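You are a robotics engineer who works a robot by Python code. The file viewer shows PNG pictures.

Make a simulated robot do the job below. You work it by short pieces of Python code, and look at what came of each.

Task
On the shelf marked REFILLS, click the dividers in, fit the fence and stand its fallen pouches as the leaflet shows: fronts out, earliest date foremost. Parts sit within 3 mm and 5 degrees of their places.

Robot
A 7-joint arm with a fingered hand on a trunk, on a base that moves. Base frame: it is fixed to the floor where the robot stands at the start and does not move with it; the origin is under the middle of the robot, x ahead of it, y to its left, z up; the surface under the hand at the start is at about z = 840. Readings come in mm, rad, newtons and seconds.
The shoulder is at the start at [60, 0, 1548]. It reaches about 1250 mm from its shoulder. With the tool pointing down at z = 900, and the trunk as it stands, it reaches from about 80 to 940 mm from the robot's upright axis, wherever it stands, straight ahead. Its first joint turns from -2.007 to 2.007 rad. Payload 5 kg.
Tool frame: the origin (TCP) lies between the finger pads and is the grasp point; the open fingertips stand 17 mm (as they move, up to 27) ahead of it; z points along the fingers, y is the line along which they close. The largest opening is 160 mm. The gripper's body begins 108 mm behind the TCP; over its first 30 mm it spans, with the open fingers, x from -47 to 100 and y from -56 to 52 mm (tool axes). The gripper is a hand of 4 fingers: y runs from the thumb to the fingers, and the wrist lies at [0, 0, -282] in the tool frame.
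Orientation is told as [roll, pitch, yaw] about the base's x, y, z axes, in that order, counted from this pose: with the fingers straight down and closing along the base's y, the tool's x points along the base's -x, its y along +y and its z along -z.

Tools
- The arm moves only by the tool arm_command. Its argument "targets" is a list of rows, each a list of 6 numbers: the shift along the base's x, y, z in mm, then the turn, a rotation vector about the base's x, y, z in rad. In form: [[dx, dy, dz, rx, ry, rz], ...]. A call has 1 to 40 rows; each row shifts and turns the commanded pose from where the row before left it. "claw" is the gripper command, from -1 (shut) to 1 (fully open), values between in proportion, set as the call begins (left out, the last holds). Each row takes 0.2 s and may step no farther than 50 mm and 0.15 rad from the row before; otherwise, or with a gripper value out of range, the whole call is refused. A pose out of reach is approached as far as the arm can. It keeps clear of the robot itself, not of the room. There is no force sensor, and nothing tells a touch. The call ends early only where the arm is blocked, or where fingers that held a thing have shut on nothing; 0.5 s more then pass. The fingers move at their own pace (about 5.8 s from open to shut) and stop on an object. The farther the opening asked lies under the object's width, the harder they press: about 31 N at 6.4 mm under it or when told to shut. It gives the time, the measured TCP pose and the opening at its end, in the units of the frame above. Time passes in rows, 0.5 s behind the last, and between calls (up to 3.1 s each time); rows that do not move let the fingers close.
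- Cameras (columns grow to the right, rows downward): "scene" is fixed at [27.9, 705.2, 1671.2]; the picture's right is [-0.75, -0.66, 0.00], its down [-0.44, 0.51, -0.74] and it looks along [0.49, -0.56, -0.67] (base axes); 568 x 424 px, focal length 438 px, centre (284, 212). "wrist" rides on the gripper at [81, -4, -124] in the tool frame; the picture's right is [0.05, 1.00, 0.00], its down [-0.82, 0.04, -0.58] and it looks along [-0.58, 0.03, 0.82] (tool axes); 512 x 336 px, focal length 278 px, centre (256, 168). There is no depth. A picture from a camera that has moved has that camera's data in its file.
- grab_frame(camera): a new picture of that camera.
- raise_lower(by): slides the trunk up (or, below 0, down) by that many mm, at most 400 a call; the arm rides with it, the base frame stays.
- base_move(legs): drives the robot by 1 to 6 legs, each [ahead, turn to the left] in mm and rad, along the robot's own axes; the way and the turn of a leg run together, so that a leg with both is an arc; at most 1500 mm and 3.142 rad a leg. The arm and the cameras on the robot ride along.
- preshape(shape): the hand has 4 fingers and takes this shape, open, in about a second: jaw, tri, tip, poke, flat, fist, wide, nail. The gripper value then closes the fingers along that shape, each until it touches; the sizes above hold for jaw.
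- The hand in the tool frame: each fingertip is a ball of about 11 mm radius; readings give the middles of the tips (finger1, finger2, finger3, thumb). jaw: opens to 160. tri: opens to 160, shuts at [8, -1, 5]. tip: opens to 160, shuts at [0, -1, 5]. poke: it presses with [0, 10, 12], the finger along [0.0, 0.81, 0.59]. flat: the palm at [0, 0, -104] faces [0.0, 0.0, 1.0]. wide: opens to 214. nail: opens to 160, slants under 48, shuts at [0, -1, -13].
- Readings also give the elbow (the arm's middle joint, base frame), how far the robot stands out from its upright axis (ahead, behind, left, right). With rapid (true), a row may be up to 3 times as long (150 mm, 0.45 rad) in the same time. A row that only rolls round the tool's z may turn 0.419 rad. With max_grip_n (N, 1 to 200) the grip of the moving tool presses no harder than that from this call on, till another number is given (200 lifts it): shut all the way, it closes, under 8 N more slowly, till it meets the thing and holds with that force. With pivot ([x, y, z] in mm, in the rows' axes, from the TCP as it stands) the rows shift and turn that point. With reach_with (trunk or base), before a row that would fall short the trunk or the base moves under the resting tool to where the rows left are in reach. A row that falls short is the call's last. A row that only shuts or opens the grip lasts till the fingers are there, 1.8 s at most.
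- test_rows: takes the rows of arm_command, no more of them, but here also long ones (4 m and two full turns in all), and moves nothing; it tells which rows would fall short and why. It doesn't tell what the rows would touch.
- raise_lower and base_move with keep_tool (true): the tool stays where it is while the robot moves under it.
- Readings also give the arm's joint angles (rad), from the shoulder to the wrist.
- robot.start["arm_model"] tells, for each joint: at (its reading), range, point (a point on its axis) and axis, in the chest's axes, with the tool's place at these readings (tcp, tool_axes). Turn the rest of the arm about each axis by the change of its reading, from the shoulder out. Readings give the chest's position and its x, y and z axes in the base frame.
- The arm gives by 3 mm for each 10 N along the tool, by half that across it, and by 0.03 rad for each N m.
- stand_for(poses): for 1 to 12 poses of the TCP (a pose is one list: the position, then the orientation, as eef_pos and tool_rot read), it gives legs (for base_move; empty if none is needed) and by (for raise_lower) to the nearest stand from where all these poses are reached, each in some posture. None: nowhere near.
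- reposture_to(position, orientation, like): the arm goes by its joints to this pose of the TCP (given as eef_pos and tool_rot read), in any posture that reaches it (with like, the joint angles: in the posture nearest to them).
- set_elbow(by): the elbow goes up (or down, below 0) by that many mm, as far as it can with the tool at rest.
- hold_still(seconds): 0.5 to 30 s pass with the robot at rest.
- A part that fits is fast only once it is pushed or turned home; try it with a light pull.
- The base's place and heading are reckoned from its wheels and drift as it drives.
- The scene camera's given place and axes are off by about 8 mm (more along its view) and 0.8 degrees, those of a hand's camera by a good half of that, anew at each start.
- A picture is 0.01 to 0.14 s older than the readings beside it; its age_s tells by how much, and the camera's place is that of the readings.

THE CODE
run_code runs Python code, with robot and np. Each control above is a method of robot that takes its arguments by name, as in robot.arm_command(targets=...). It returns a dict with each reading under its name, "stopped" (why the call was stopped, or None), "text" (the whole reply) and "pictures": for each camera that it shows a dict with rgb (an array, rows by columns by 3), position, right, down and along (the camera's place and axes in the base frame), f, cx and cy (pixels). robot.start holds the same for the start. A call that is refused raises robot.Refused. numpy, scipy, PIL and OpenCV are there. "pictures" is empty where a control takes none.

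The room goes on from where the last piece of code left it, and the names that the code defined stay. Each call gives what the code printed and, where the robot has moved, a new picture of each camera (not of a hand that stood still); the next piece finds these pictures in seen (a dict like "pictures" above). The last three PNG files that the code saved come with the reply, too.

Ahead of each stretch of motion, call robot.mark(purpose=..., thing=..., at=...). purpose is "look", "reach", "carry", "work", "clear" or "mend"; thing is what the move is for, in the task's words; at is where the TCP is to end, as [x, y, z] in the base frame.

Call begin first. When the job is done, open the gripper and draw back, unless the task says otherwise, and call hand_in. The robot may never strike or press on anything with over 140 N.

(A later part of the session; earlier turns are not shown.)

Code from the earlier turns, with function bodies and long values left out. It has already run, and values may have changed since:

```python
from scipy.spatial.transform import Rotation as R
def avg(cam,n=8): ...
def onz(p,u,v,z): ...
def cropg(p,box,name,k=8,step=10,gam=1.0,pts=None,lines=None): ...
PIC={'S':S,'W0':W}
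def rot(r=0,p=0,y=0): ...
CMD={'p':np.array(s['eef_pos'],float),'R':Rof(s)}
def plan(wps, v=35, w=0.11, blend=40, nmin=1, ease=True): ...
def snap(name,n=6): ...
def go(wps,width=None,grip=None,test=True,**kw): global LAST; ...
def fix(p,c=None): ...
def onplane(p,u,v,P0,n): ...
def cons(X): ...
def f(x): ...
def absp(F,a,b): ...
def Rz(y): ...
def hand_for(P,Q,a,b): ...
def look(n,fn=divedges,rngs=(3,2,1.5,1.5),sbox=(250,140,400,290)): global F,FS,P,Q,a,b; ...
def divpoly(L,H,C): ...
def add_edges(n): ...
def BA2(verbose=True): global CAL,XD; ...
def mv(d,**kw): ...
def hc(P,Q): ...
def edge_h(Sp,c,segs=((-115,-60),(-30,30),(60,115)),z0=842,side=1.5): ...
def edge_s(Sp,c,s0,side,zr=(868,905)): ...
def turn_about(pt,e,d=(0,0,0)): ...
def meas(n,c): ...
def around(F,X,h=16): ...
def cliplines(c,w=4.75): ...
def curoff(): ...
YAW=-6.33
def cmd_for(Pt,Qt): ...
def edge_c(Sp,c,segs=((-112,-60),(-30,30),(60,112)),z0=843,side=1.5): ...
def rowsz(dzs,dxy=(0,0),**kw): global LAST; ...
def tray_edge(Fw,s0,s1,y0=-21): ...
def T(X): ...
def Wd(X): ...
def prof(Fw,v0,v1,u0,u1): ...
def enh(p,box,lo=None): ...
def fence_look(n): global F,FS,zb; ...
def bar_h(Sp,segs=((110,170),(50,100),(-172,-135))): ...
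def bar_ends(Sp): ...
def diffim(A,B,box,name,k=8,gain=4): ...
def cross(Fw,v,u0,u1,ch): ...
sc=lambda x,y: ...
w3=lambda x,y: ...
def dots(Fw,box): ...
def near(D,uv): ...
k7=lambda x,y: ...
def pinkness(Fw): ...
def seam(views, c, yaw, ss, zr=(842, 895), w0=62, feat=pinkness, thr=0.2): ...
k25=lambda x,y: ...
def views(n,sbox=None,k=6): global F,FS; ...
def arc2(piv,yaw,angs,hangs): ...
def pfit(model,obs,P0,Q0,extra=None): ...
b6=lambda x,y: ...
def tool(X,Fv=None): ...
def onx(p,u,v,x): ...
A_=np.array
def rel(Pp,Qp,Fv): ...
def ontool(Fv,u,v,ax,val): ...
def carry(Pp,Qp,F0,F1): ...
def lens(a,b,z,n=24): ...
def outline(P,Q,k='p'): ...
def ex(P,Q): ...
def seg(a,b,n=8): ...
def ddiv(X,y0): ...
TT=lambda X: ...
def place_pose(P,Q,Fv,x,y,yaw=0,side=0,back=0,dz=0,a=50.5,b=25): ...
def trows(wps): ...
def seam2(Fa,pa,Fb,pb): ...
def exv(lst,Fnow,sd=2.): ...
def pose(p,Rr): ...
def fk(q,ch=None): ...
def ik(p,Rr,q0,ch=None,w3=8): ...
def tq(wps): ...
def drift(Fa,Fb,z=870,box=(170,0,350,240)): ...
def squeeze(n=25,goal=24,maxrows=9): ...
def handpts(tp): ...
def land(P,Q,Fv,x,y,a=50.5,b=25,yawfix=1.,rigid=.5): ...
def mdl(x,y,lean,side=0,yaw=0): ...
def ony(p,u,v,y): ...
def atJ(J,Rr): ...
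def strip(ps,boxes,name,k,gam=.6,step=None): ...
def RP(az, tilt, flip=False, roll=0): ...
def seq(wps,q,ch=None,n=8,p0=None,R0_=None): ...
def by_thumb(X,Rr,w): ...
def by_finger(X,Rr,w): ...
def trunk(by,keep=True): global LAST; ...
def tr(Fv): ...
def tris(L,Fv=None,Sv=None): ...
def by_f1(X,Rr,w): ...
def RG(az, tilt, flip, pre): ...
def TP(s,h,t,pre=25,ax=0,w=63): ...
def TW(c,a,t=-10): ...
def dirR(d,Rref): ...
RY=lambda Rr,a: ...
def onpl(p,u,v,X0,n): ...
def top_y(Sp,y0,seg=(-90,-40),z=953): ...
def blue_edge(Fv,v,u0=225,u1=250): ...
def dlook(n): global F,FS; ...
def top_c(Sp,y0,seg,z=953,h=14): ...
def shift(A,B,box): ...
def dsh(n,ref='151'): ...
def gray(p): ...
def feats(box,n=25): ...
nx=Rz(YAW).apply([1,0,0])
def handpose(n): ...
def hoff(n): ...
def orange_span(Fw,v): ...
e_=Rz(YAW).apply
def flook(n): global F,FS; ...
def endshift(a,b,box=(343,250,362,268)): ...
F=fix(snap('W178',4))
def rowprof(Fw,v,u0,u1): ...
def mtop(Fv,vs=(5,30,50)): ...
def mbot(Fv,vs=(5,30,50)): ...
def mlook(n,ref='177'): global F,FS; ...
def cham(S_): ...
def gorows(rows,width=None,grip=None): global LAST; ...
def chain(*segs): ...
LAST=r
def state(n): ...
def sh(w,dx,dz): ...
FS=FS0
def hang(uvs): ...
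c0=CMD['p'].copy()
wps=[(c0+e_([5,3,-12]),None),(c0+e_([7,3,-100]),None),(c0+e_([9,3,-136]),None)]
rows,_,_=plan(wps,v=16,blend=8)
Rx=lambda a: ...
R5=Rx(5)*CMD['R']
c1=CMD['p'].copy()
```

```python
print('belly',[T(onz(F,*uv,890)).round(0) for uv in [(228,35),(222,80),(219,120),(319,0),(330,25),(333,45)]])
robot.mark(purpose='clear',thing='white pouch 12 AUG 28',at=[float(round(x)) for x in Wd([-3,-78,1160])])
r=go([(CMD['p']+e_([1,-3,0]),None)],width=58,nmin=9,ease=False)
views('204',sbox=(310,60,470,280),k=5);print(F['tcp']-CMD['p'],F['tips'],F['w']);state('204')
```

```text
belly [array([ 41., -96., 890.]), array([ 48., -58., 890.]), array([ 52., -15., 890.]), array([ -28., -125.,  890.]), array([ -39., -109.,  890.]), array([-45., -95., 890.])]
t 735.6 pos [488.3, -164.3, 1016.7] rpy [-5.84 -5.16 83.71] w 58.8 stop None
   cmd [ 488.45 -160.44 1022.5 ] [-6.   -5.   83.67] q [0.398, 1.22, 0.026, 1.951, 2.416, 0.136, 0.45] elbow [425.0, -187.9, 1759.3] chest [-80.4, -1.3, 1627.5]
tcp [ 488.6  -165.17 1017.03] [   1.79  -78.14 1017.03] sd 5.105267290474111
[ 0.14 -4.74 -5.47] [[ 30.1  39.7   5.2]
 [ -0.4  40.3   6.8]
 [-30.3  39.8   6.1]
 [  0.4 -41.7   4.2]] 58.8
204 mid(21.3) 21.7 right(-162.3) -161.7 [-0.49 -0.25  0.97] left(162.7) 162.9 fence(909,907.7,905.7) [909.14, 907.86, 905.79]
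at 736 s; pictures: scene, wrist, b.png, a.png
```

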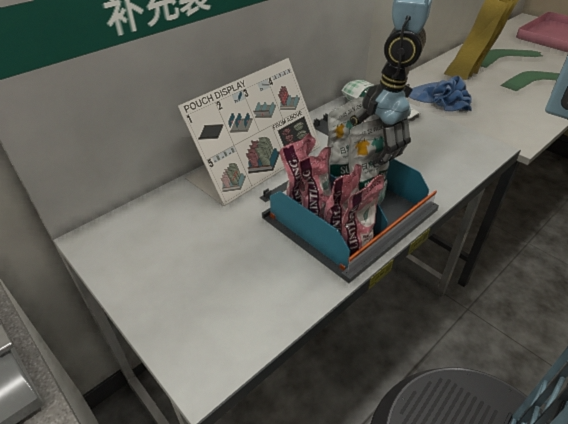

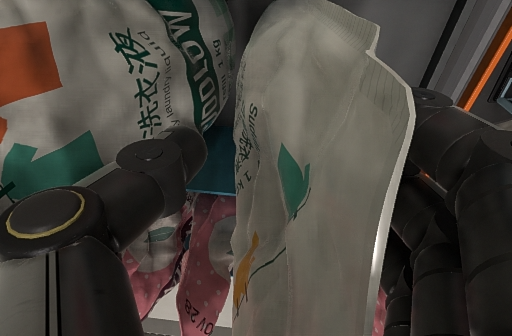

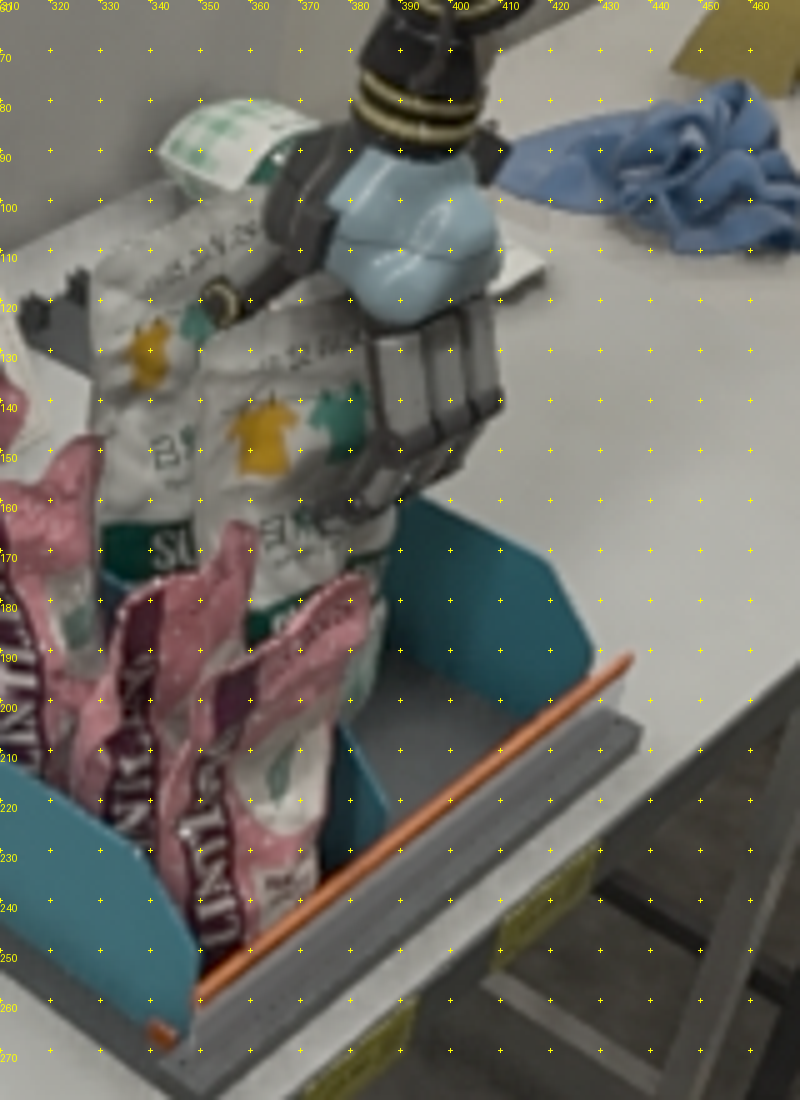

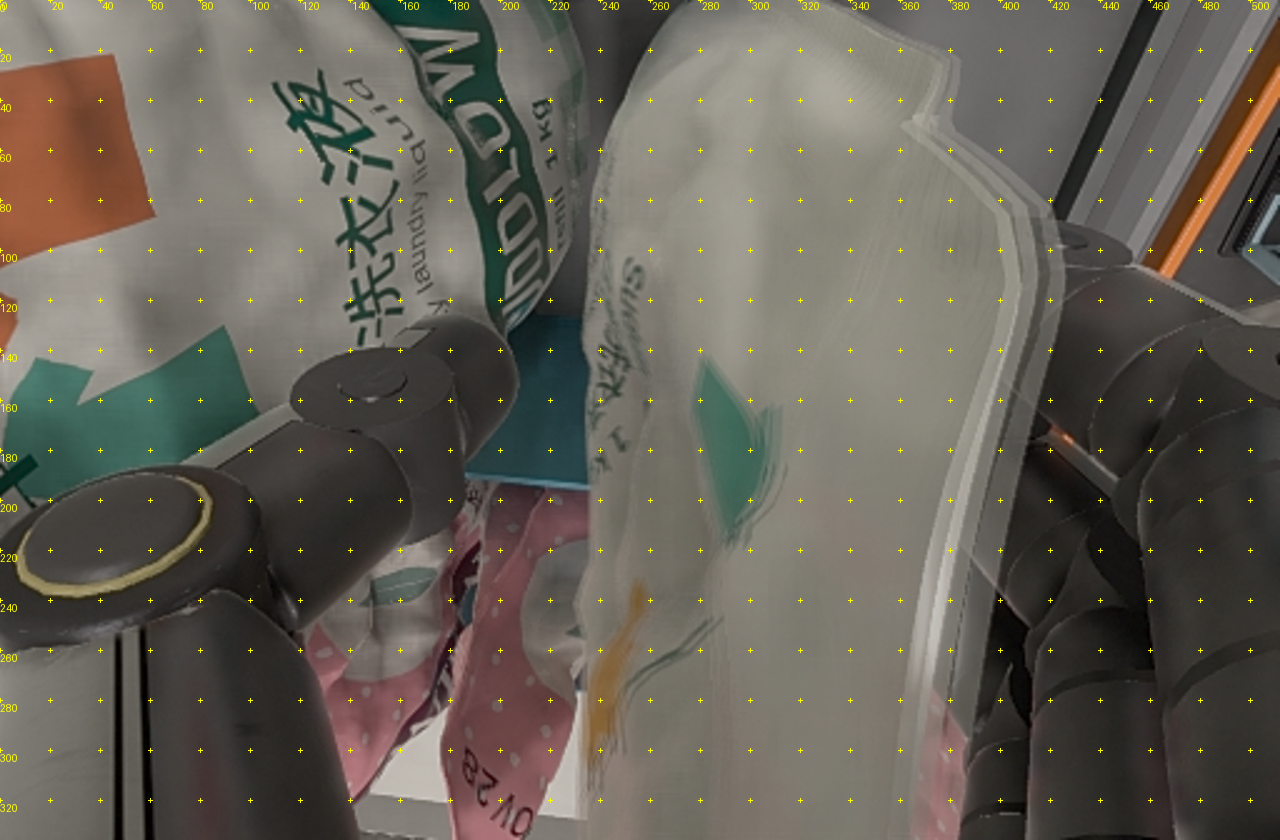

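```python
Sa=avg('scene',3)
r=go([(CMD['p']+e_([-14,0,6]),None)],v=6)
views('205',sbox=(310,60,470,280),k=5);print(F['tcp']-CMD['p'],F['tips'],F['w']);state('205')
print(shift(Sa,PIC['S205'],(352,136,370,158)),shift(Sa,PIC['S205'],(382,185,390,202)))
```

```text
t 737.9 pos [474.8, -162.2, 1024.7] rpy [-5.84 -5.16 83.71] w 58.8 stop None
   cmd [ 474.54 -158.89 1028.5 ] [-6.   -5.   83.67] q [0.382, 1.204, 0.003, 1.991, 2.423, 0.169, 0.452] elbow [426.3, -178.2, 1765.8] chest [-80.5, -1.1, 1627.5]
tcp [ 474.33 -161.94 1022.78] [ -12.75  -76.5  1022.78] sd 3.884307247504523
[-0.21 -3.05 -5.72] [[ 30.1  39.7   5.2]
 [ -0.4  40.3   6.8]
 [-30.3  39.8   6.1]
 [  0.4 -41.7   4.2]] 58.8
205 mid(21.3) 21.9 right(-162.3) -161.9 [-0.46 -0.32  0.99] left(162.7) 162.8 fence(909,907.7,905.7) [909.17, 907.91, 905.77]
[0.7  0.53 0.98] [0.2  0.17 0.99]
at 738 s; pictures: scene, wrist, b.png, a.png
```

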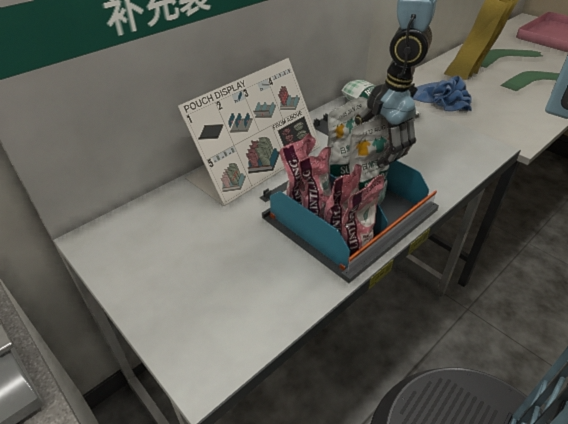

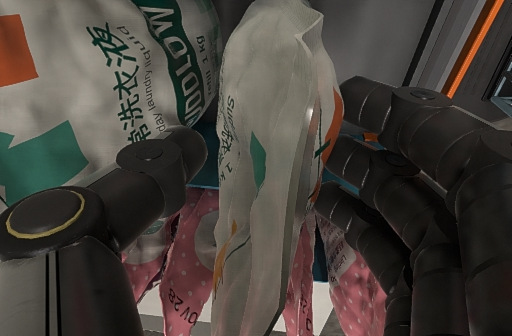

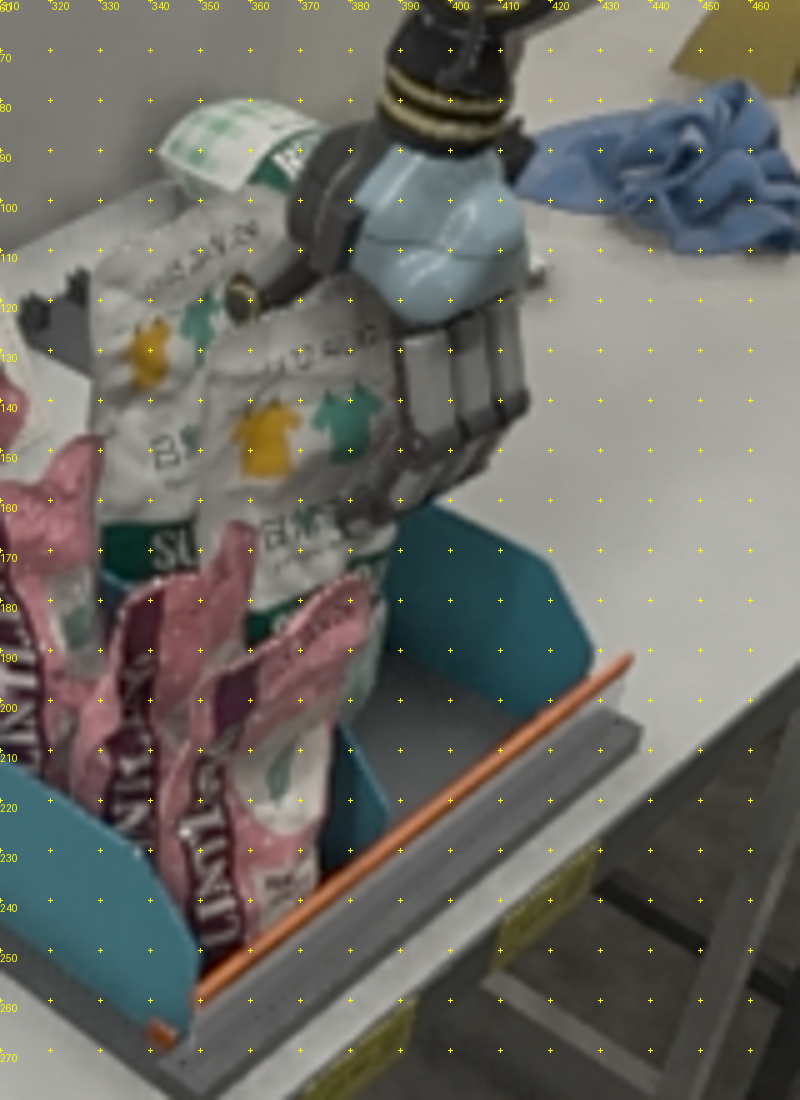

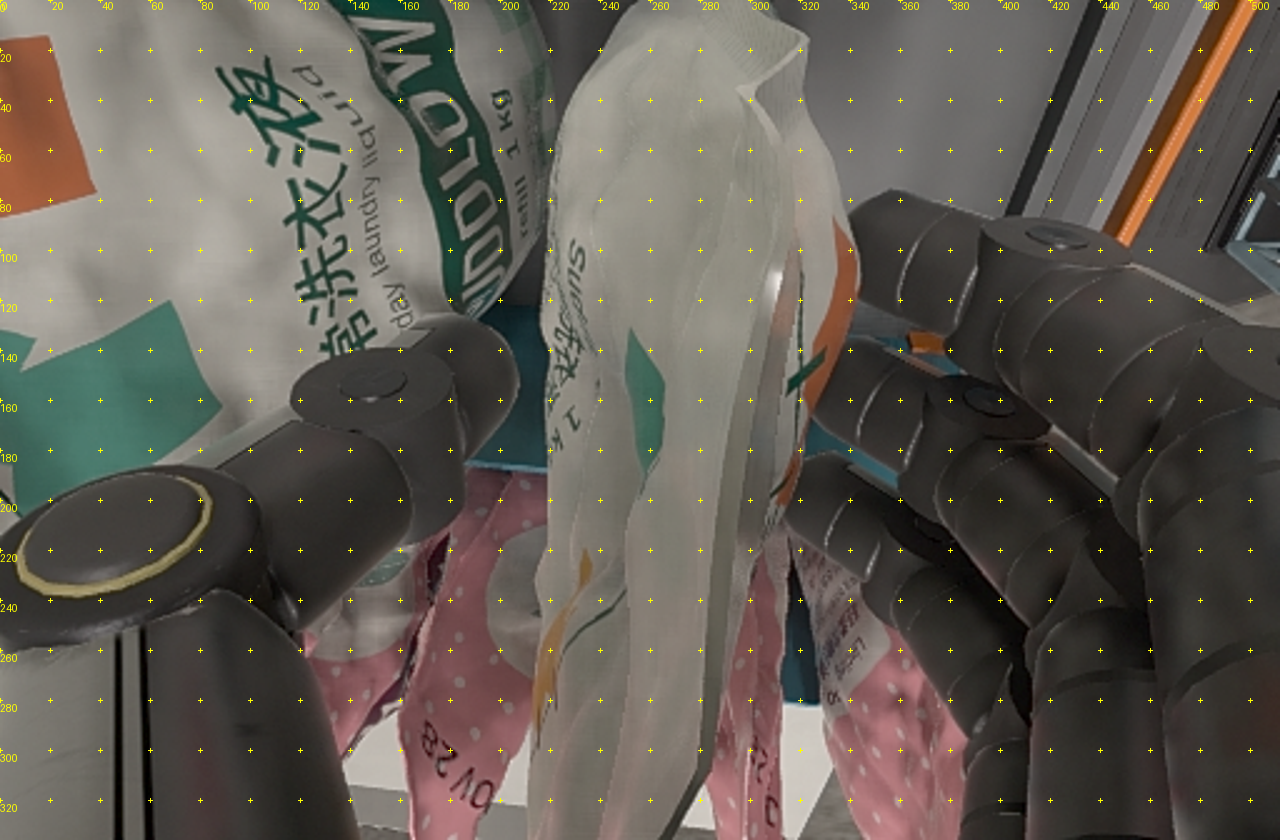

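```python
Fq=fix(PIC['S193'])
print([T(onz(Fq,*uv,z)).round(0) for uv,z in [((341.5,91),895),((418.5,114),847),((393,118),887),((360,80),915)]])
c0=CMD['p'].copy()
out=[(c0+e_([-8,0,40]),None),(c0+e_([-10,0,135]),None),(Wd([40,-300,1190]),rot(0,0,YAW+180))]
for dz in (150,200,250,300,350):
  for t_ in (-10,-16):
    drag=[TW([345,-530,965],180,t_),TW([345,-530,908],180,t_),TW([60,-528,908],180,t_),TW([-151,-510,911],180,-2)]
    Rp=RP(YAW,80)
    app=[(Wd([-255,-510,965]),RP(YAW,35)),(Wd([-345,-510,915]),RP(YAW,76)),(Wd([-338,-510,846]),Rp),(Wd([-222,-510,857]),Rp)]
    print(dz,t_,tq(out+sh(drag+app,0,dz)))
```

```text
[array([ 428., -452.,  895.]), array([ 170., -593.,  847.]), array([ 181., -442.,  887.]), array([ 413., -539.,  915.])]
150 -10 row 4, 5, 6, 8 (row 4: the arm is stretched; short by 61.0 mm and 0.227 rad; another posture
150 -16 row 4, 5, 6 (row 4: the arm is stretched; short by 39.0 mm and 0.157 rad; another posture of
200 -10 row 4, 5, 6, 8, 9, 10 (row 4: the arm is stretched; short by 51.0 mm and 0.192 rad; another 
200 -16 row 4, 5, 9, 10, 11 (row 4: the arm is stretched; short by 28.0 mm and 0.122 rad; another po
250 -10 row 4, 5, 6, 9, 10 (row 4: the arm is stretched; short by 43.0 mm and 0.175 rad; another pos
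250 -16 row 4, 5, 9, 10 (row 4: the arm is stretched; short by 19.0 mm and 0.07 rad; another posture
300 -10 row 4, 5, 6, 9, 10, 11 (row 4: the arm is stretched; short by 38.0 mm and 0.14 rad; another 
300 -16 row 4, 5, 9, 10, 11 (row 4: the arm is stretched; short by 14.0 mm and 0.052 rad; another po
350 -10 row 4, 5, 9, 10, 11 (row 4: the arm is stretched; short by 36.0 mm and 0.14 rad; another pos
350 -16 row 4, 5, 9, 10, 11 (row 4: the arm is stretched; short by 10.0 mm and 0.035 rad; another po
at 738 s; pictures: scene, wrist
```

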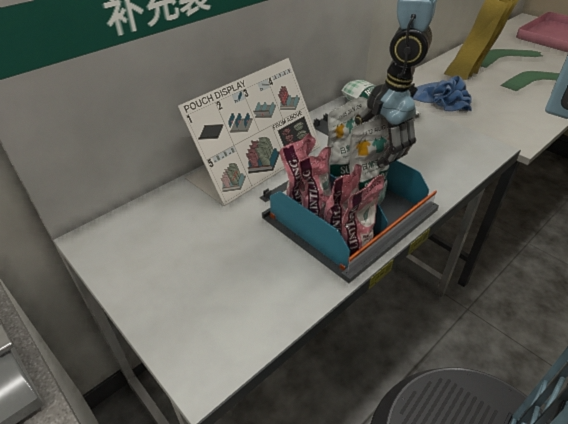

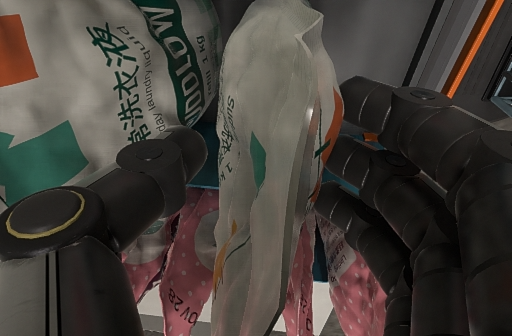

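```python
for dz in (100,150,200,250):
  for x_,t_ in ((315,-20),(305,-22)):
    drag=[TW([x_,-522,960],180,t_),TW([x_,-522,900],180,t_),TW([60,-522,900],180,t_),TW([-181,-510,911],180,-2)]
    Rp=RP(YAW,80)
    app=[(Wd([-255,-510,965]),RP(YAW,35)),(Wd([-345,-510,915]),RP(YAW,76)),(Wd([-338,-510,846]),Rp),(Wd([-222,-510,857]),Rp)]
    print(dz,x_,t_,tq(out+sh(drag+app,0,dz)))
t=trows(out+sh(drag+app,0,200))
q=seq([(a,b if b is not None else CMD['R']) for a,b in out+sh(drag+app,0,200)],A_(LAST['joint angles']))
```

```text
100 315 -20 row 4, 5, 6, 9, 10, 11 (row 4: the arm is stretched; short by 12.0 mm and 0.052 rad; another
100 305 -22 row 5, 10, 11 (row 5: the arm is stretched; short by 54.0 mm and 0.0 rad; another posture of
150 315 -20 row 5 (row 5: the arm is stretched; short by 48.0 mm and 0.0 rad; another posture of the arm
150 305 -22 ok
200 315 -20 row 9, 10 (row 9: joint 6, 7 at its end (1 is at the shoulder); short by 6.0 mm and 0.035 ra
200 305 -22 row 9 (row 9: joint 6, 7 at its end (1 is at the shoulder); short by 7.0 mm and 0.052 rad; a
250 315 -20 row 9, 10 (row 9: joint 6, 7 at its end (1 is at the shoulder); short by 10.0 mm and 0.07 ra
250 305 -22 row 9, 10 (row 9: joint 6, 7 at its end (1 is at the shoulder); short by 10.0 mm and 0.07 ra
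would fall short: row 9 (row 9: joint 6, 7 at its end (1 is at the shoulder); short by 7.0 mm and 0.052 rad; another posture of the arm reaches the last pose; with reach_with the robot looks for a place from which the rows are in reach)
fingertips at the last pose, as now bent (base frame): [[234.0, -545.0, 1091.0], [232.0, -575.0, 1091.0], [228.0, -605.0, 1091.0], [215.0, -574.0, 1010.0]]
[ 467. -158. 1068.] [0.38 1.11 0.   2.08 2.42 0.16 0.46] 0.0 elbow [ 413. -172. 1810.] wrist [ 435. -179. 1348.]
[ 465. -158. 1163.] [0.43 0.91 0.06 2.18 1.95 0.07 0.92] 0.0 elbow [ 363. -174. 1900.] wrist [ 433. -179. 1443.]
[ 502. -390. 1190.] [ 0.86  0.98  0.28  1.79  2.58 -0.45 -1.64] 0.1 elbow [ 275. -324. 1870.] wrist [ 502. -390. 1472.]
[ 743. -641. 1164.] [ 1.19  1.62  1.16  1.04  1.57 -0.76 -3.  ] 57.8 elbow [ 202. -448. 1584.] wrist [ 618. -563. 1419.]
[ 743. -641. 1104.] [ 1.15  1.68  1.09  0.98  1.57 -0.68 -3.  ] 61.2 elbow [ 215. -437. 1556.] wrist [ 616. -559. 1360.]
[ 499. -614. 1104.] [ 1.55  1.51  0.92  1.51  1.57 -0.54 -3.  ] 53.2 elbow [  26. -500. 1634.] wrist [ 393. -578. 1363.]
[ 261. -576. 1114.] [ 1.75  1.34  0.83  1.82  1.57 -0.77 -3.  ] 19.5 elbow [ -79. -491. 1711.] wrist [ 253. -552. 1394.]
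[ 186. -566. 1165.] [ 1.87  1.1   0.43  1.99  1.25  0.24 -2.79] 18.2 elbow [-138. -449. 1817.] wrist [  25. -548. 1396.]
[  96. -556. 1115.] [ 1.95  1.46  0.12  1.63  1.24  1.23 -3.  ] 20.4 elbow [-203. -467. 1639.] wrist [-177. -547. 1184.]
[ 103. -557. 1046.] [ 1.95  1.65  0.12  1.44  1.23  1.3  -3.  ] 20.7 elbow [-201. -461. 1547.] wrist [-174. -545. 1093.]
[ 219. -570. 1057.] [ 1.95  1.67  0.35  1.49  1.19  1.06 -3.  ] 18.4 elbow [-191. -463. 1538.] wrist [ -58. -556. 1104.]
at 738 s; pictures: scene, wrist
```

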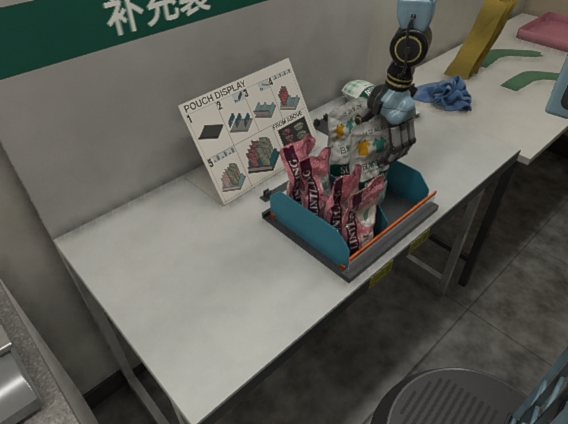

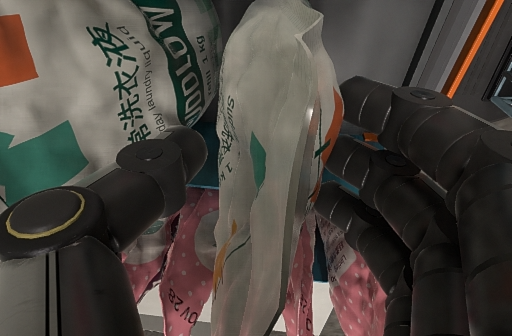

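```python
def full(dz,yy,tl=80,az=0,mid=None):
    drag=[TW([305,-522,960],180,-22),TW([305,-522,900],180,-22),TW([60,-522,900],180,-22),TW([-181,yy,911],180+az,-2)]
    Rp=RP(YAW+az,tl)
    app=[(Wd([-255,yy,965]),RP(YAW+az,35)),(Wd([-345,yy,915]),RP(YAW+az,tl-4)),(Wd([-338,yy,846]),Rp),(Wd([-222,yy,857]),Rp)]
    arc=[(Wd([-186,yy,944]),RP(YAW,52)),(Wd([-118,yy,1002]),RP(YAW,25)),(Wd([-40,yy,1060]),RP(YAW-10,-3))]
    car=[(Wd([-40,yy,1060+dz]),RP(YAW-10,-3)),(Wd([-90,-330,1200]),Rz(-110)*RP(YAW,-6)),(Wd([-110,-80,1160]),RP(YAW,6,True)),(Wd([-95,-76,1016]),RP(YAW,6,True))]
    return out+sh(drag+app+arc,0,dz)+car
for dz in (130,150,170,200):
    for yy in (-510,-430):
        for tl in (80,74):
            print(dz,yy,tl,tq(full(dz,yy,tl)))
```

```text
130 -510 80 row 5 (row 5: the arm is stretched; short by 21.0 mm and 0.0 rad; another posture of the arm
130 -510 74 row 5 (row 5: the arm is stretched; short by 21.0 mm and 0.0 rad; another posture of the arm
130 -430 80 row 5, 9 (row 5: the arm is stretched; short by 21.0 mm and 0.0 rad; another posture of the 
130 -430 74 row 5 (row 5: the arm is stretched; short by 21.0 mm and 0.0 rad; another posture of the arm
150 -510 80 ok
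150 -510 74 ok
150 -430 80 ok
150 -430 74 ok
170 -510 80 ok
170 -510 74 ok
170 -430 80 row 16, 17, 18 (row 16: joint 7 at its end (1 is at the shoulder); short by 15.0 mm and 0.22
170 -430 74 ok
200 -510 80 row 9 (row 9: joint 6, 7 at its end (1 is at the shoulder); short by 7.0 mm and 0.052 rad; a
200 -510 74 ok
200 -430 80 row 9, 10, 11 (row 9: joint 6, 7 at its end (1 is at the shoulder); short by 40.0 mm and 0.2
200 -430 74 row 9, 10, 11 (row 9: joint 6, 7 at its end (1 is at the shoulder); short by 31.0 mm and 0.1
at 738 s; pictures: scene, wrist
```

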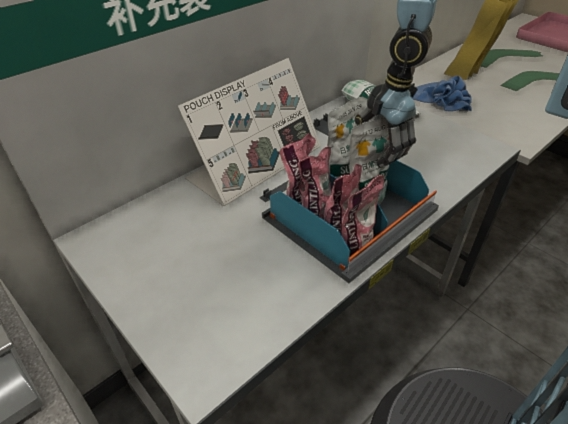

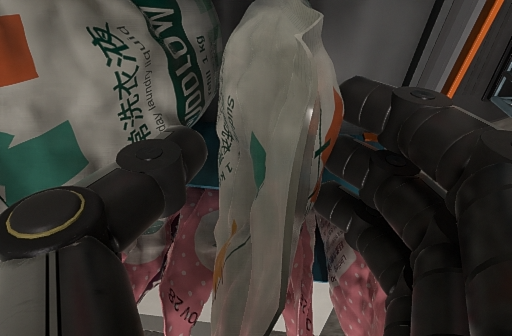

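```python
robot.mark(purpose='reach',thing='white pouch 26 MAR 28',at=[float(round(x)) for x in Wd([305,-522,900])])
out=[(c0+e_([-8,0,40]),None),(c0+e_([-10,0,145]),None),(Wd([60,-300,1190]),rot(0,0,YAW+180)),TW([295,-520,965+160],180,-22)]
r=go(out,width=80,v=32,w=.14,blend=22)
trunk(-160,False)
views('206',sbox=(290,20,490,260),k=4.5);print(F['tcp']-CMD['p'],F['tips'],F['w']);state('206')
```

```text
t 745.4 pos [733.5, -641.9, 1123.5] rpy [ 22.06  -0.34 -96.37] w 79.8 stop None
   cmd [ 733.   -638.17 1128.5 ] [ 22.     0.   -96.33] q [0.852, 1.522, 0.244, 0.67, 0.023, 0.663, -0.778] elbow [318.7, -366.3, 1611.1] chest [-80.1, -0.9, 1628.6]
trunk moved; tcp change [  -1.     0.9 -158.7] None
t 748.1 pos [732.5, -641.0, 964.8] rpy [ 22.17  -0.29 -96.49] w 79.8 stop None
   cmd [ 733.   -638.17  968.5 ] [ 22.     0.   -96.33] q [0.852, 1.513, 0.239, 0.684, 0.03, 0.656, -0.78] elbow [316.8, -369.6, 1452.5] chest [-80.0, -1.1, 1466.1]
tcp [ 731.57 -639.16  964.69] [ 295.54 -522.45  964.69] sd 2.5925583497016924
[-1.43 -0.99 -3.81] [[ 30.7  50.6   6.4]
 [  0.3  50.5   7.8]
 [-30.5  49.7   5.1]
 [  0.2 -53.1   4.6]] 79.8
206 mid(21.3) 21.4 right(-162.3) -162.5 [0.07 0.08 1.  ] left(162.7) 162.9 fence(909,907.7,905.7) [909.01, 907.6, 905.73]
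at 748 s; pictures: scene, wrist, b.png, a.png
```

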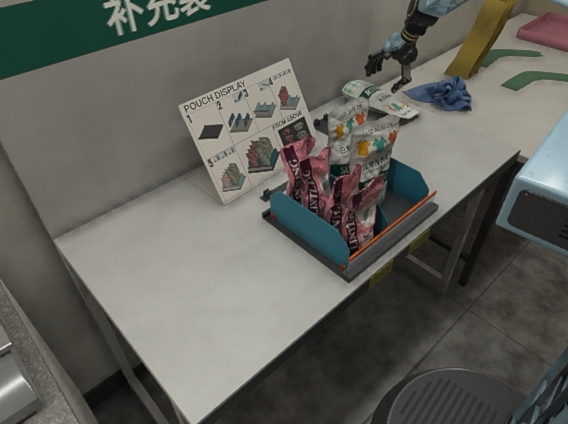

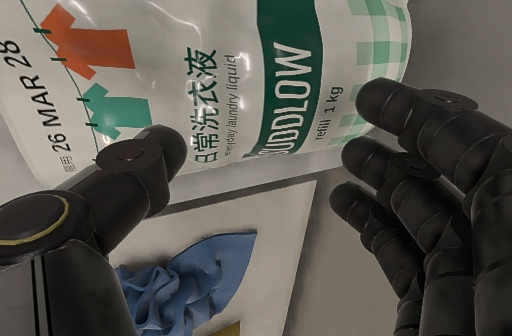

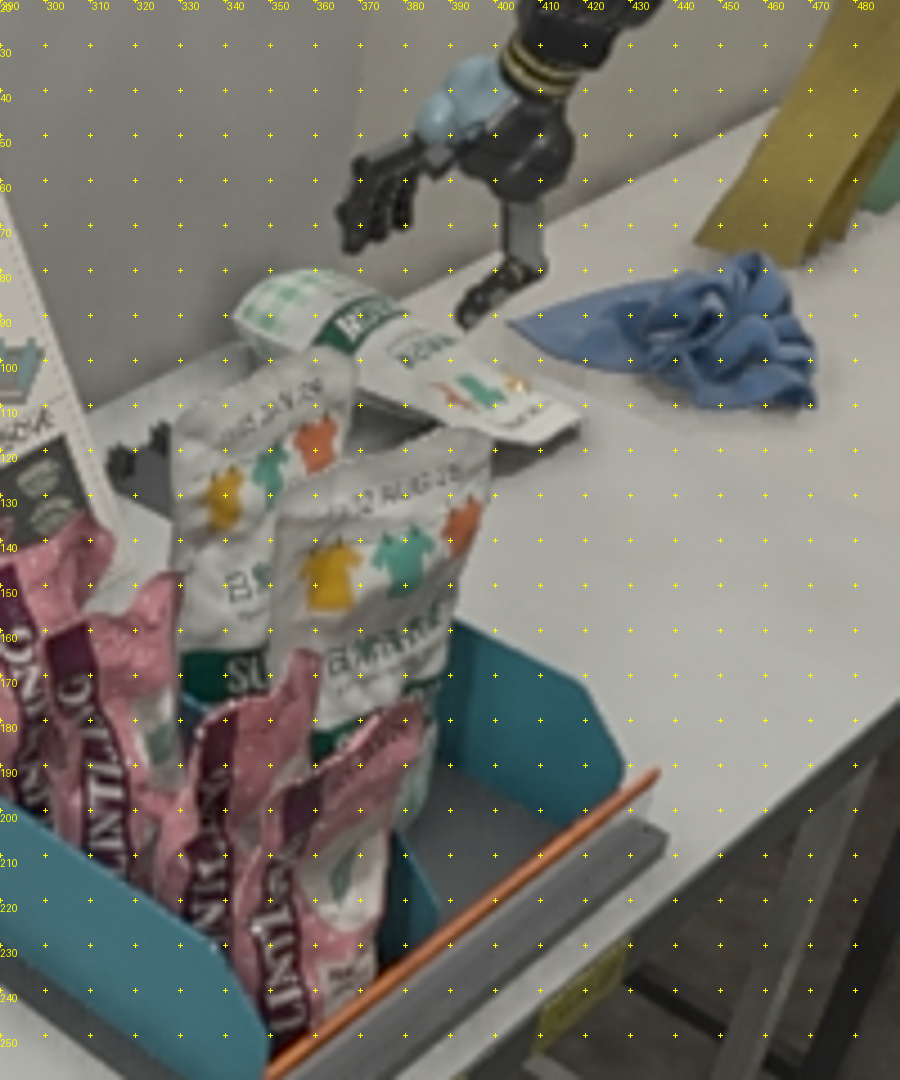

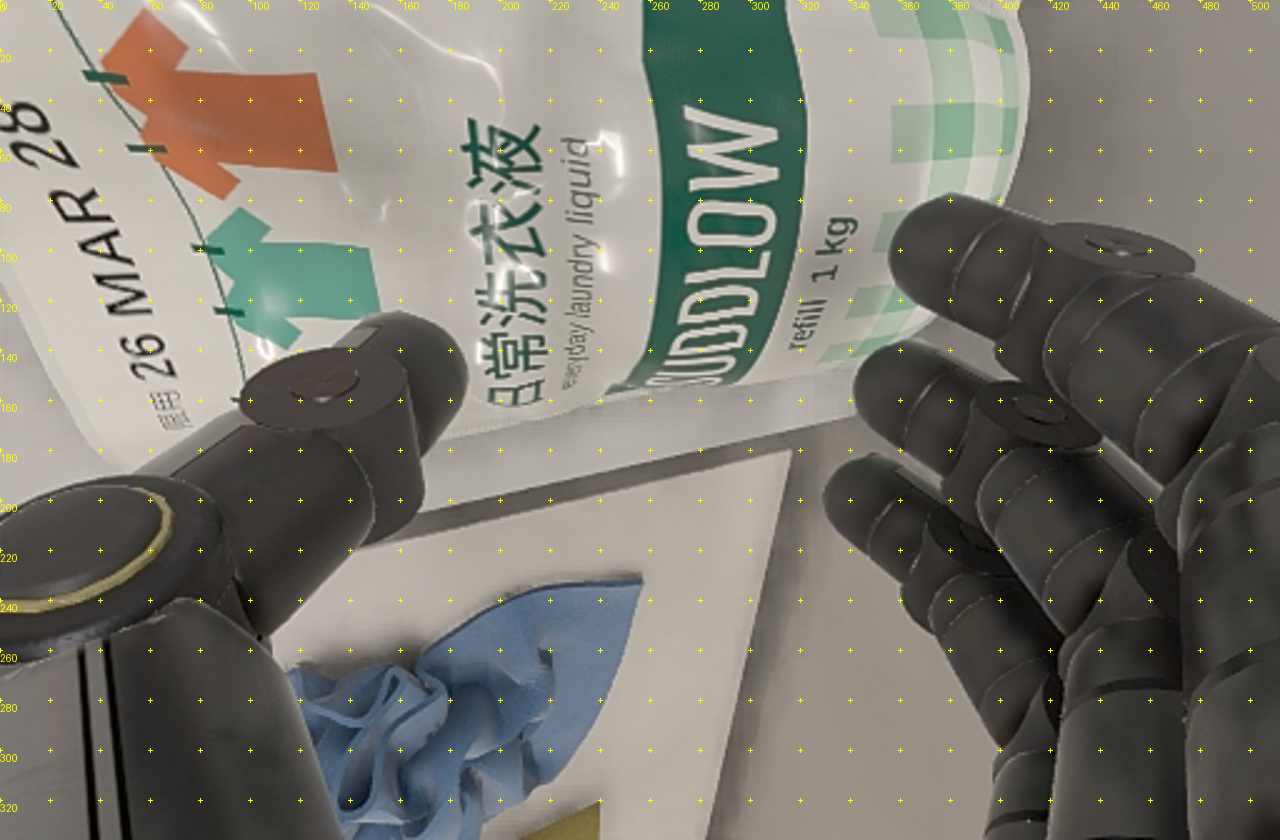

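```python
FS0=FS;FS=fix(PIC['S193'])
cropg(FS,(335,72,425,125),'b.png',14,gam=1,step=5)
o=tris([('W',(293,60),(367.5,93)),('redb',(131,49),(387,105.3)),('greenb',(150,113),(393.5,104)),('ye',(201,57),(381,100)),('TL',(48,188),(418.5,114))])
FS=FS0
print([T(onz(tr(F),*uv,z)).round(0) for uv,z in [((242,158),862),((180,175),855),((412,30),915),((325,115),918),((285,105),915),((260,0),895)]])
for x_ in (305,312,320):
    drag=[TW([x_,-520,930],180,-22),TW([x_,-520,900],180,-22),TW([60,-520,900],180,-22),TW([-181,-505,911],180,-2)]
    Rp=RP(YAW,80)
    app=[(Wd([-255,-505,965]),RP(YAW,35)),(Wd([-345,-505,915]),RP(YAW,76)),(Wd([-338,-505,846]),Rp),(Wd([-222,-505,857]),Rp)]
    print(x_,tq(drag+app))
```

```text
W [ 776.2 -611.3  907.4] T [ 336.8 -489.8  907.4] [array([-2. ,  0.6]), array([-0.3, -0.2])] tool [31.2 16.2 68.3]
redb [ 682.9 -594.4  895.7] T [ 242.3 -483.3  895.7] [array([-2.8,  2.6]), array([-0.6,  0. ])] tool [ 37.5 -75.7  43.4]
greenb [ 681.3 -639.   882.2] T [ 245.6 -527.8  882.2] [array([-3.2,  3.7]), array([-0.9,  0.1])] tool [ -7.  -77.7  57.4]
ye [ 716.5 -603.2  902.5] T [ 276.6 -488.3  902.5] [array([-5.9,  4.2]), array([-1.1, -0.2])] tool [ 32.5 -41.4  50.1]
TL [ 595.4 -690.9  851.8] T [ 165.9 -588.9  851.8] [array([ 1.4, -3. ]), array([ 0.6, -0.4])] tool [ -68.1 -163.    55.9]
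[array([ 323., -589.,  862.]), array([ 265., -601.,  855.]), array([ 425., -472.,  915.]), array([ 364., -526.,  918.]), array([ 332., -516.,  915.]), array([ 319., -458.,  895.])]
305 row 6 (row 6: joint 6, 7 at its end (1 is at the shoulder); short by 4.0 mm and 0.035 rad; a
312 row 6 (row 6: joint 6, 7 at its end (1 is at the shoulder); short by 4.0 mm and 0.035 rad; a
320 row 2, 6 (row 2: the arm is stretched; short by 21.0 mm and 0.0 rad; another posture of the
at 748 s; pictures: scene, wrist, b.png
```

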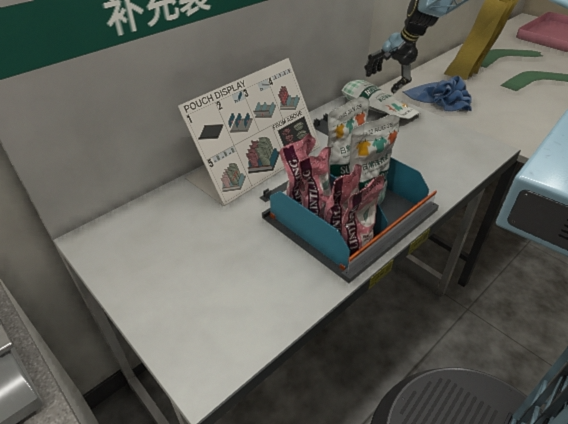

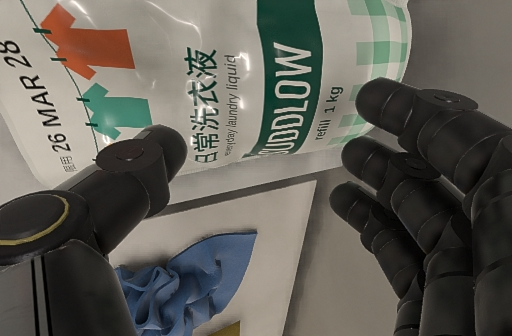

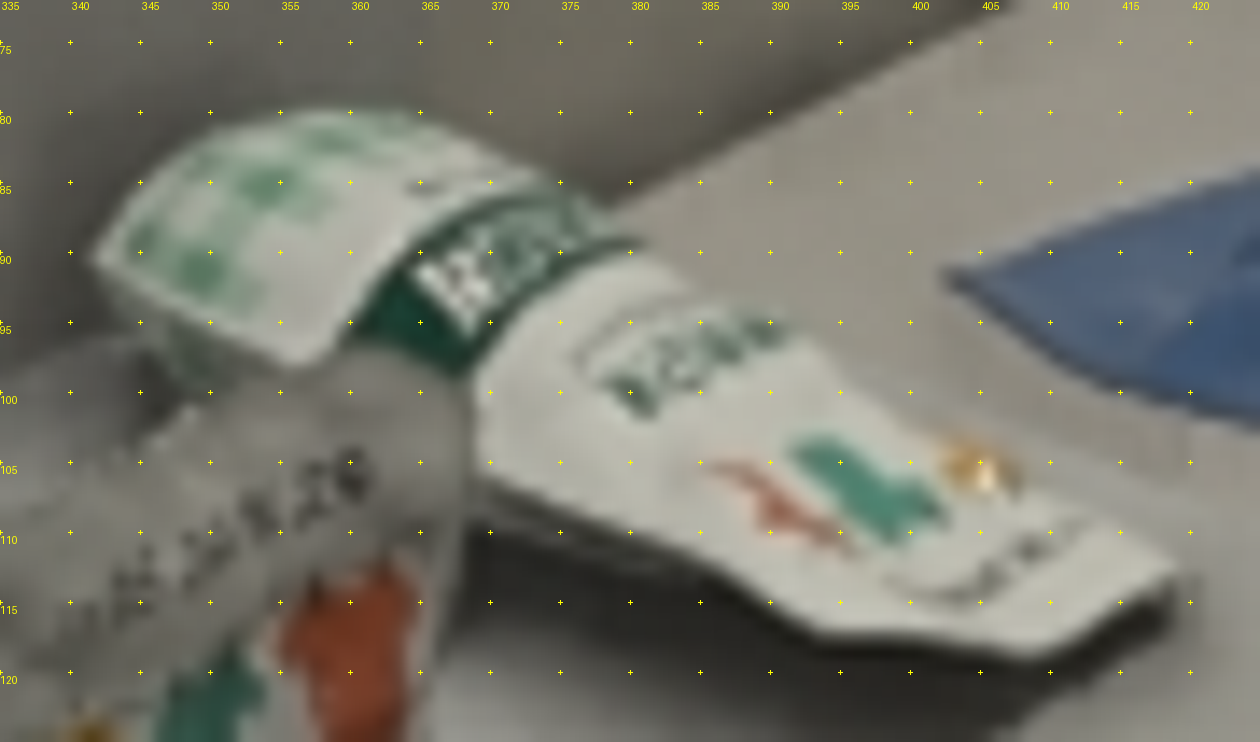

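```python
r=go([TW([308,-519,935],180,-22),TW([309,-519,901],180,-21.5)],width=80,v=16,blend=10)
Fa=fix(snap('W207a',1));print('press',Fa['tcp']-CMD['p'],Fa['tips'])
robot.mark(purpose='work',thing='white pouch 26 MAR 28',at=[float(round(x)) for x in Wd([-171,-505,911])])
r=go([TW([220,-519,901],180,-15),TW([-40,-516,902],180,-14)],v=22,blend=20)
views('207',sbox=(360,40,560,240),k=5);print(F['tcp']-CMD['p'],F['tips'],F['w']);state('207')
cropg(Fa,(0,0,512,336),'c.png',1.6,gam=.7,step=40)
```

```text
t 749.7 pos [744.6, -643.7, 908.6] rpy [ 21.72  -0.23 -96.31] w 77.8 stop None
   cmd [ 747.03 -638.72  904.5 ] [ 21.5    0.   -96.33] q [0.78, 1.803, 0.215, 0.176, 0.056, 0.876, -0.778] elbow [324.8, -328.2, 1312.0] chest [-82.3, 0.5, 1467.3]
press [-0.7  -2.84  3.91] [[ 30.4  51.2   6. ]
 [ -0.1  50.8   5.9]
 [-30.5  49.7   5.1]
 [  0.  -50.3   4.3]]
t 753.8 pos [404.8, -600.1, 904.8] rpy [ 15.47  -0.4  -96.43] w 69.3 stop None
   cmd [ 400.49 -597.26  905.5 ] [ 14.     0.   -96.33] q [1.225, 1.255, 0.258, 1.553, -0.072, 0.201, -0.979] elbow [154.3, -456.3, 1583.6] chest [-80.9, -0.0, 1467.9]
tcp [ 404.53 -599.79  903.59] [ -33.85 -519.37  903.59] sd 3.8695345715032765
[ 4.04 -2.53 -1.91] [[ 29.8  41.9   5.9]
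 [  0.3  49.6   7.2]
 [-29.5  50.    7.2]
 [  0.  -44.6   4. ]] 69.3
207 mid(21.3) 21.5 right(-162.3) -162.2 [0.23 0.5  0.98] left(162.7) 162.9 fence(909,907.7,905.7) [909.18, 907.6, 905.85]
at 754 s; pictures: scene, wrist, b.png, a.png, c.png
```

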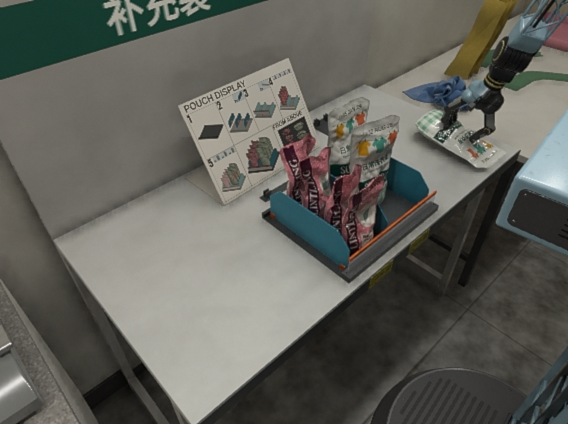

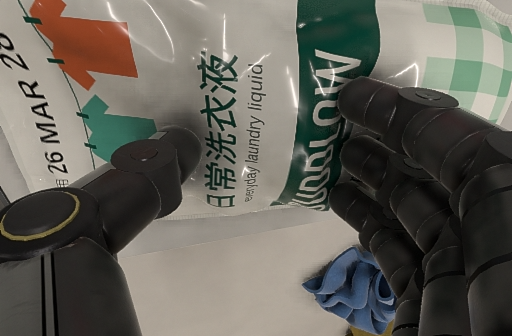

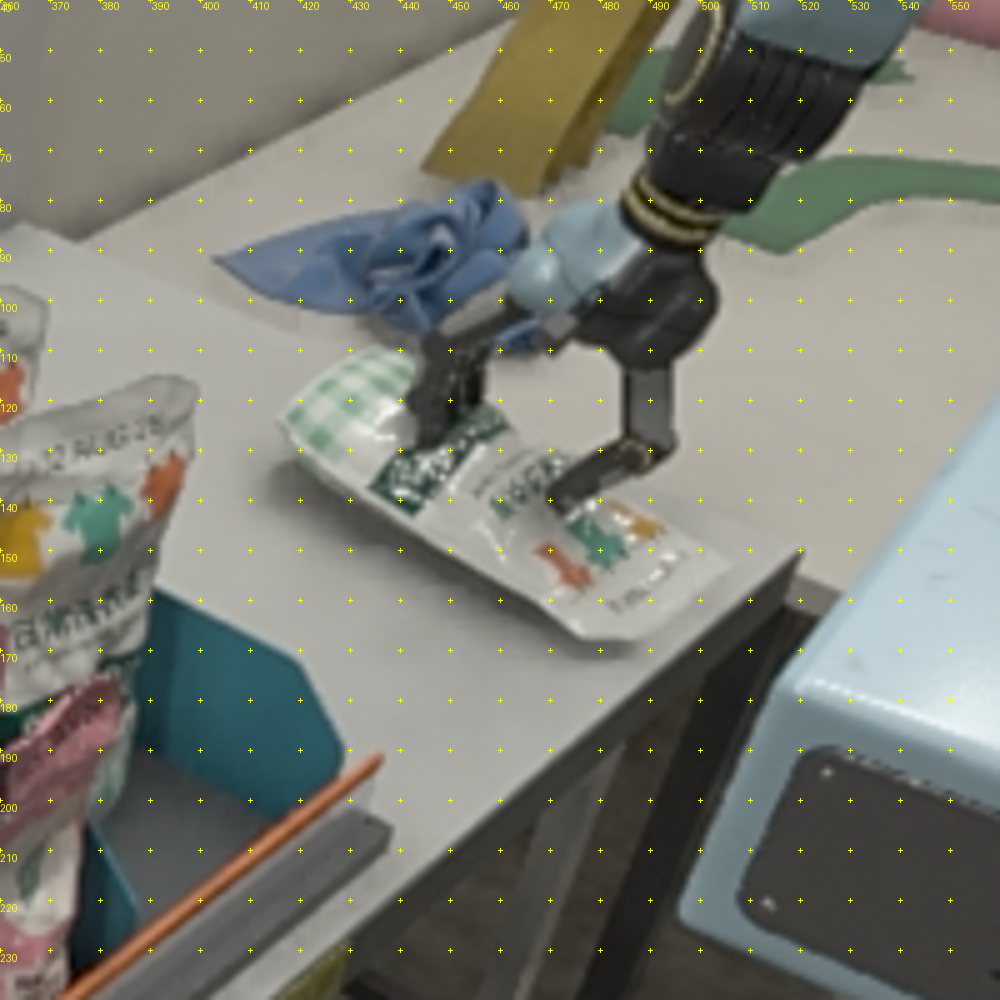

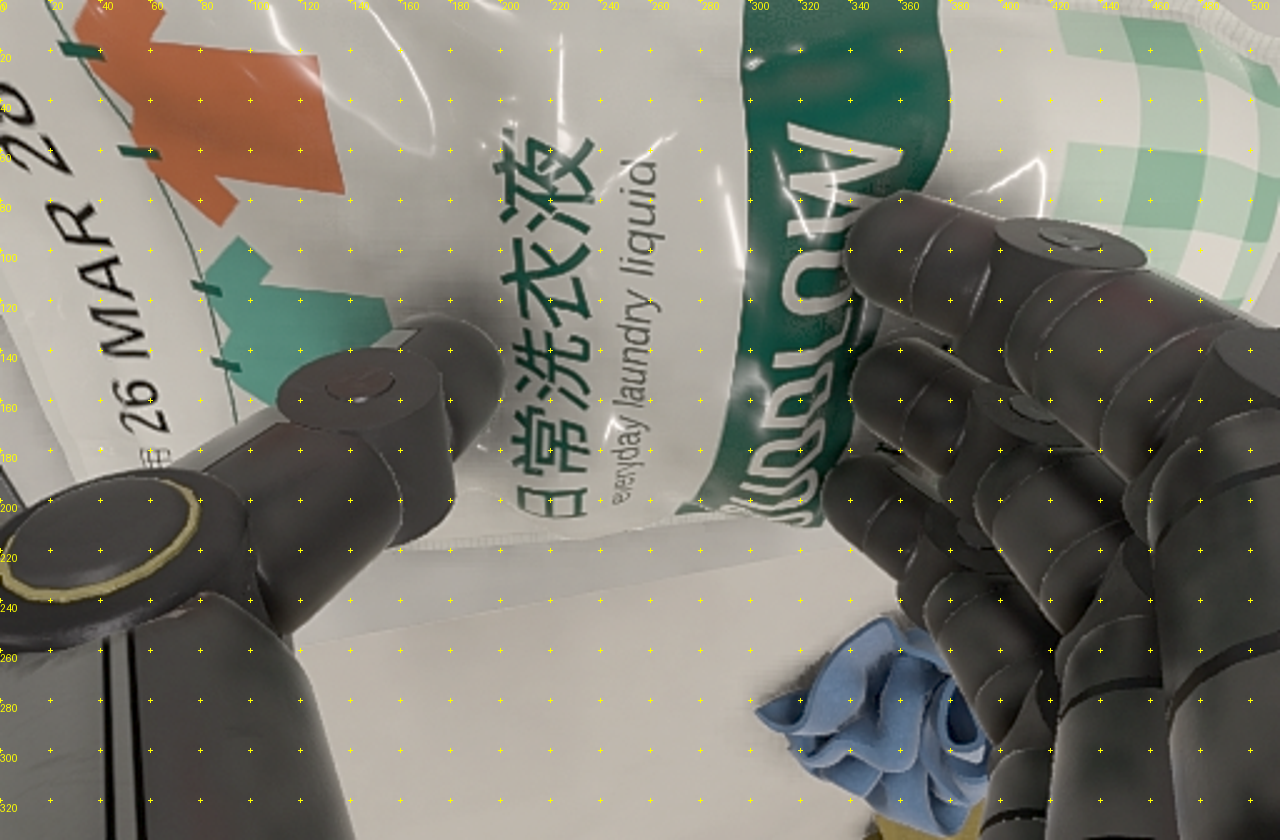

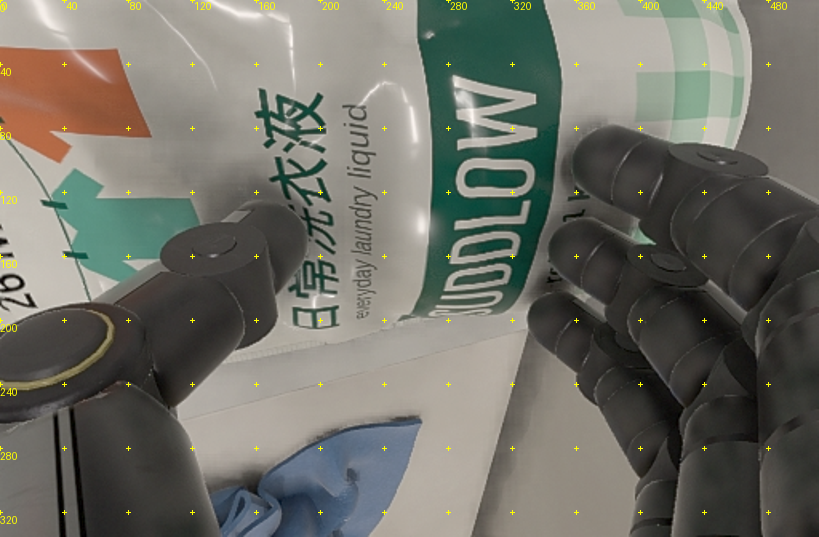

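```python
r=go([TW([-120,-511,904],180,-10),TW([-187,-507,910],180,-1)],v=16,blend=20)
views('208',sbox=(420,90,568,240),k=7);print(F['tcp']-CMD['p'],F['tips'],F['w'])
```

```text
t 756.5 pos [259.7, -576.0, 913.6] rpy [  2.86  -0.34 -96.2 ] w 82.4 stop None
   cmd [ 255.38 -572.11  913.5 ] [  1.     0.   -96.33] q [1.194, 1.155, 0.072, 1.73, -0.112, 0.23, -0.946] elbow [157.7, -439.5, 1628.6] chest [-80.8, -0.2, 1467.9]
tcp [ 260.33 -575.91  913.27] [-179.8  -511.53  913.27] sd 5.2385582903849786
[ 4.96 -3.8  -0.23] [[ 30.   52.7   6.7]
 [  0.1  55.6   5.7]
 [-30.   52.2   6.5]
 [  0.  -51.5   3.5]] 82.4
at 757 s; pictures: scene, wrist, b.png, a.png
```

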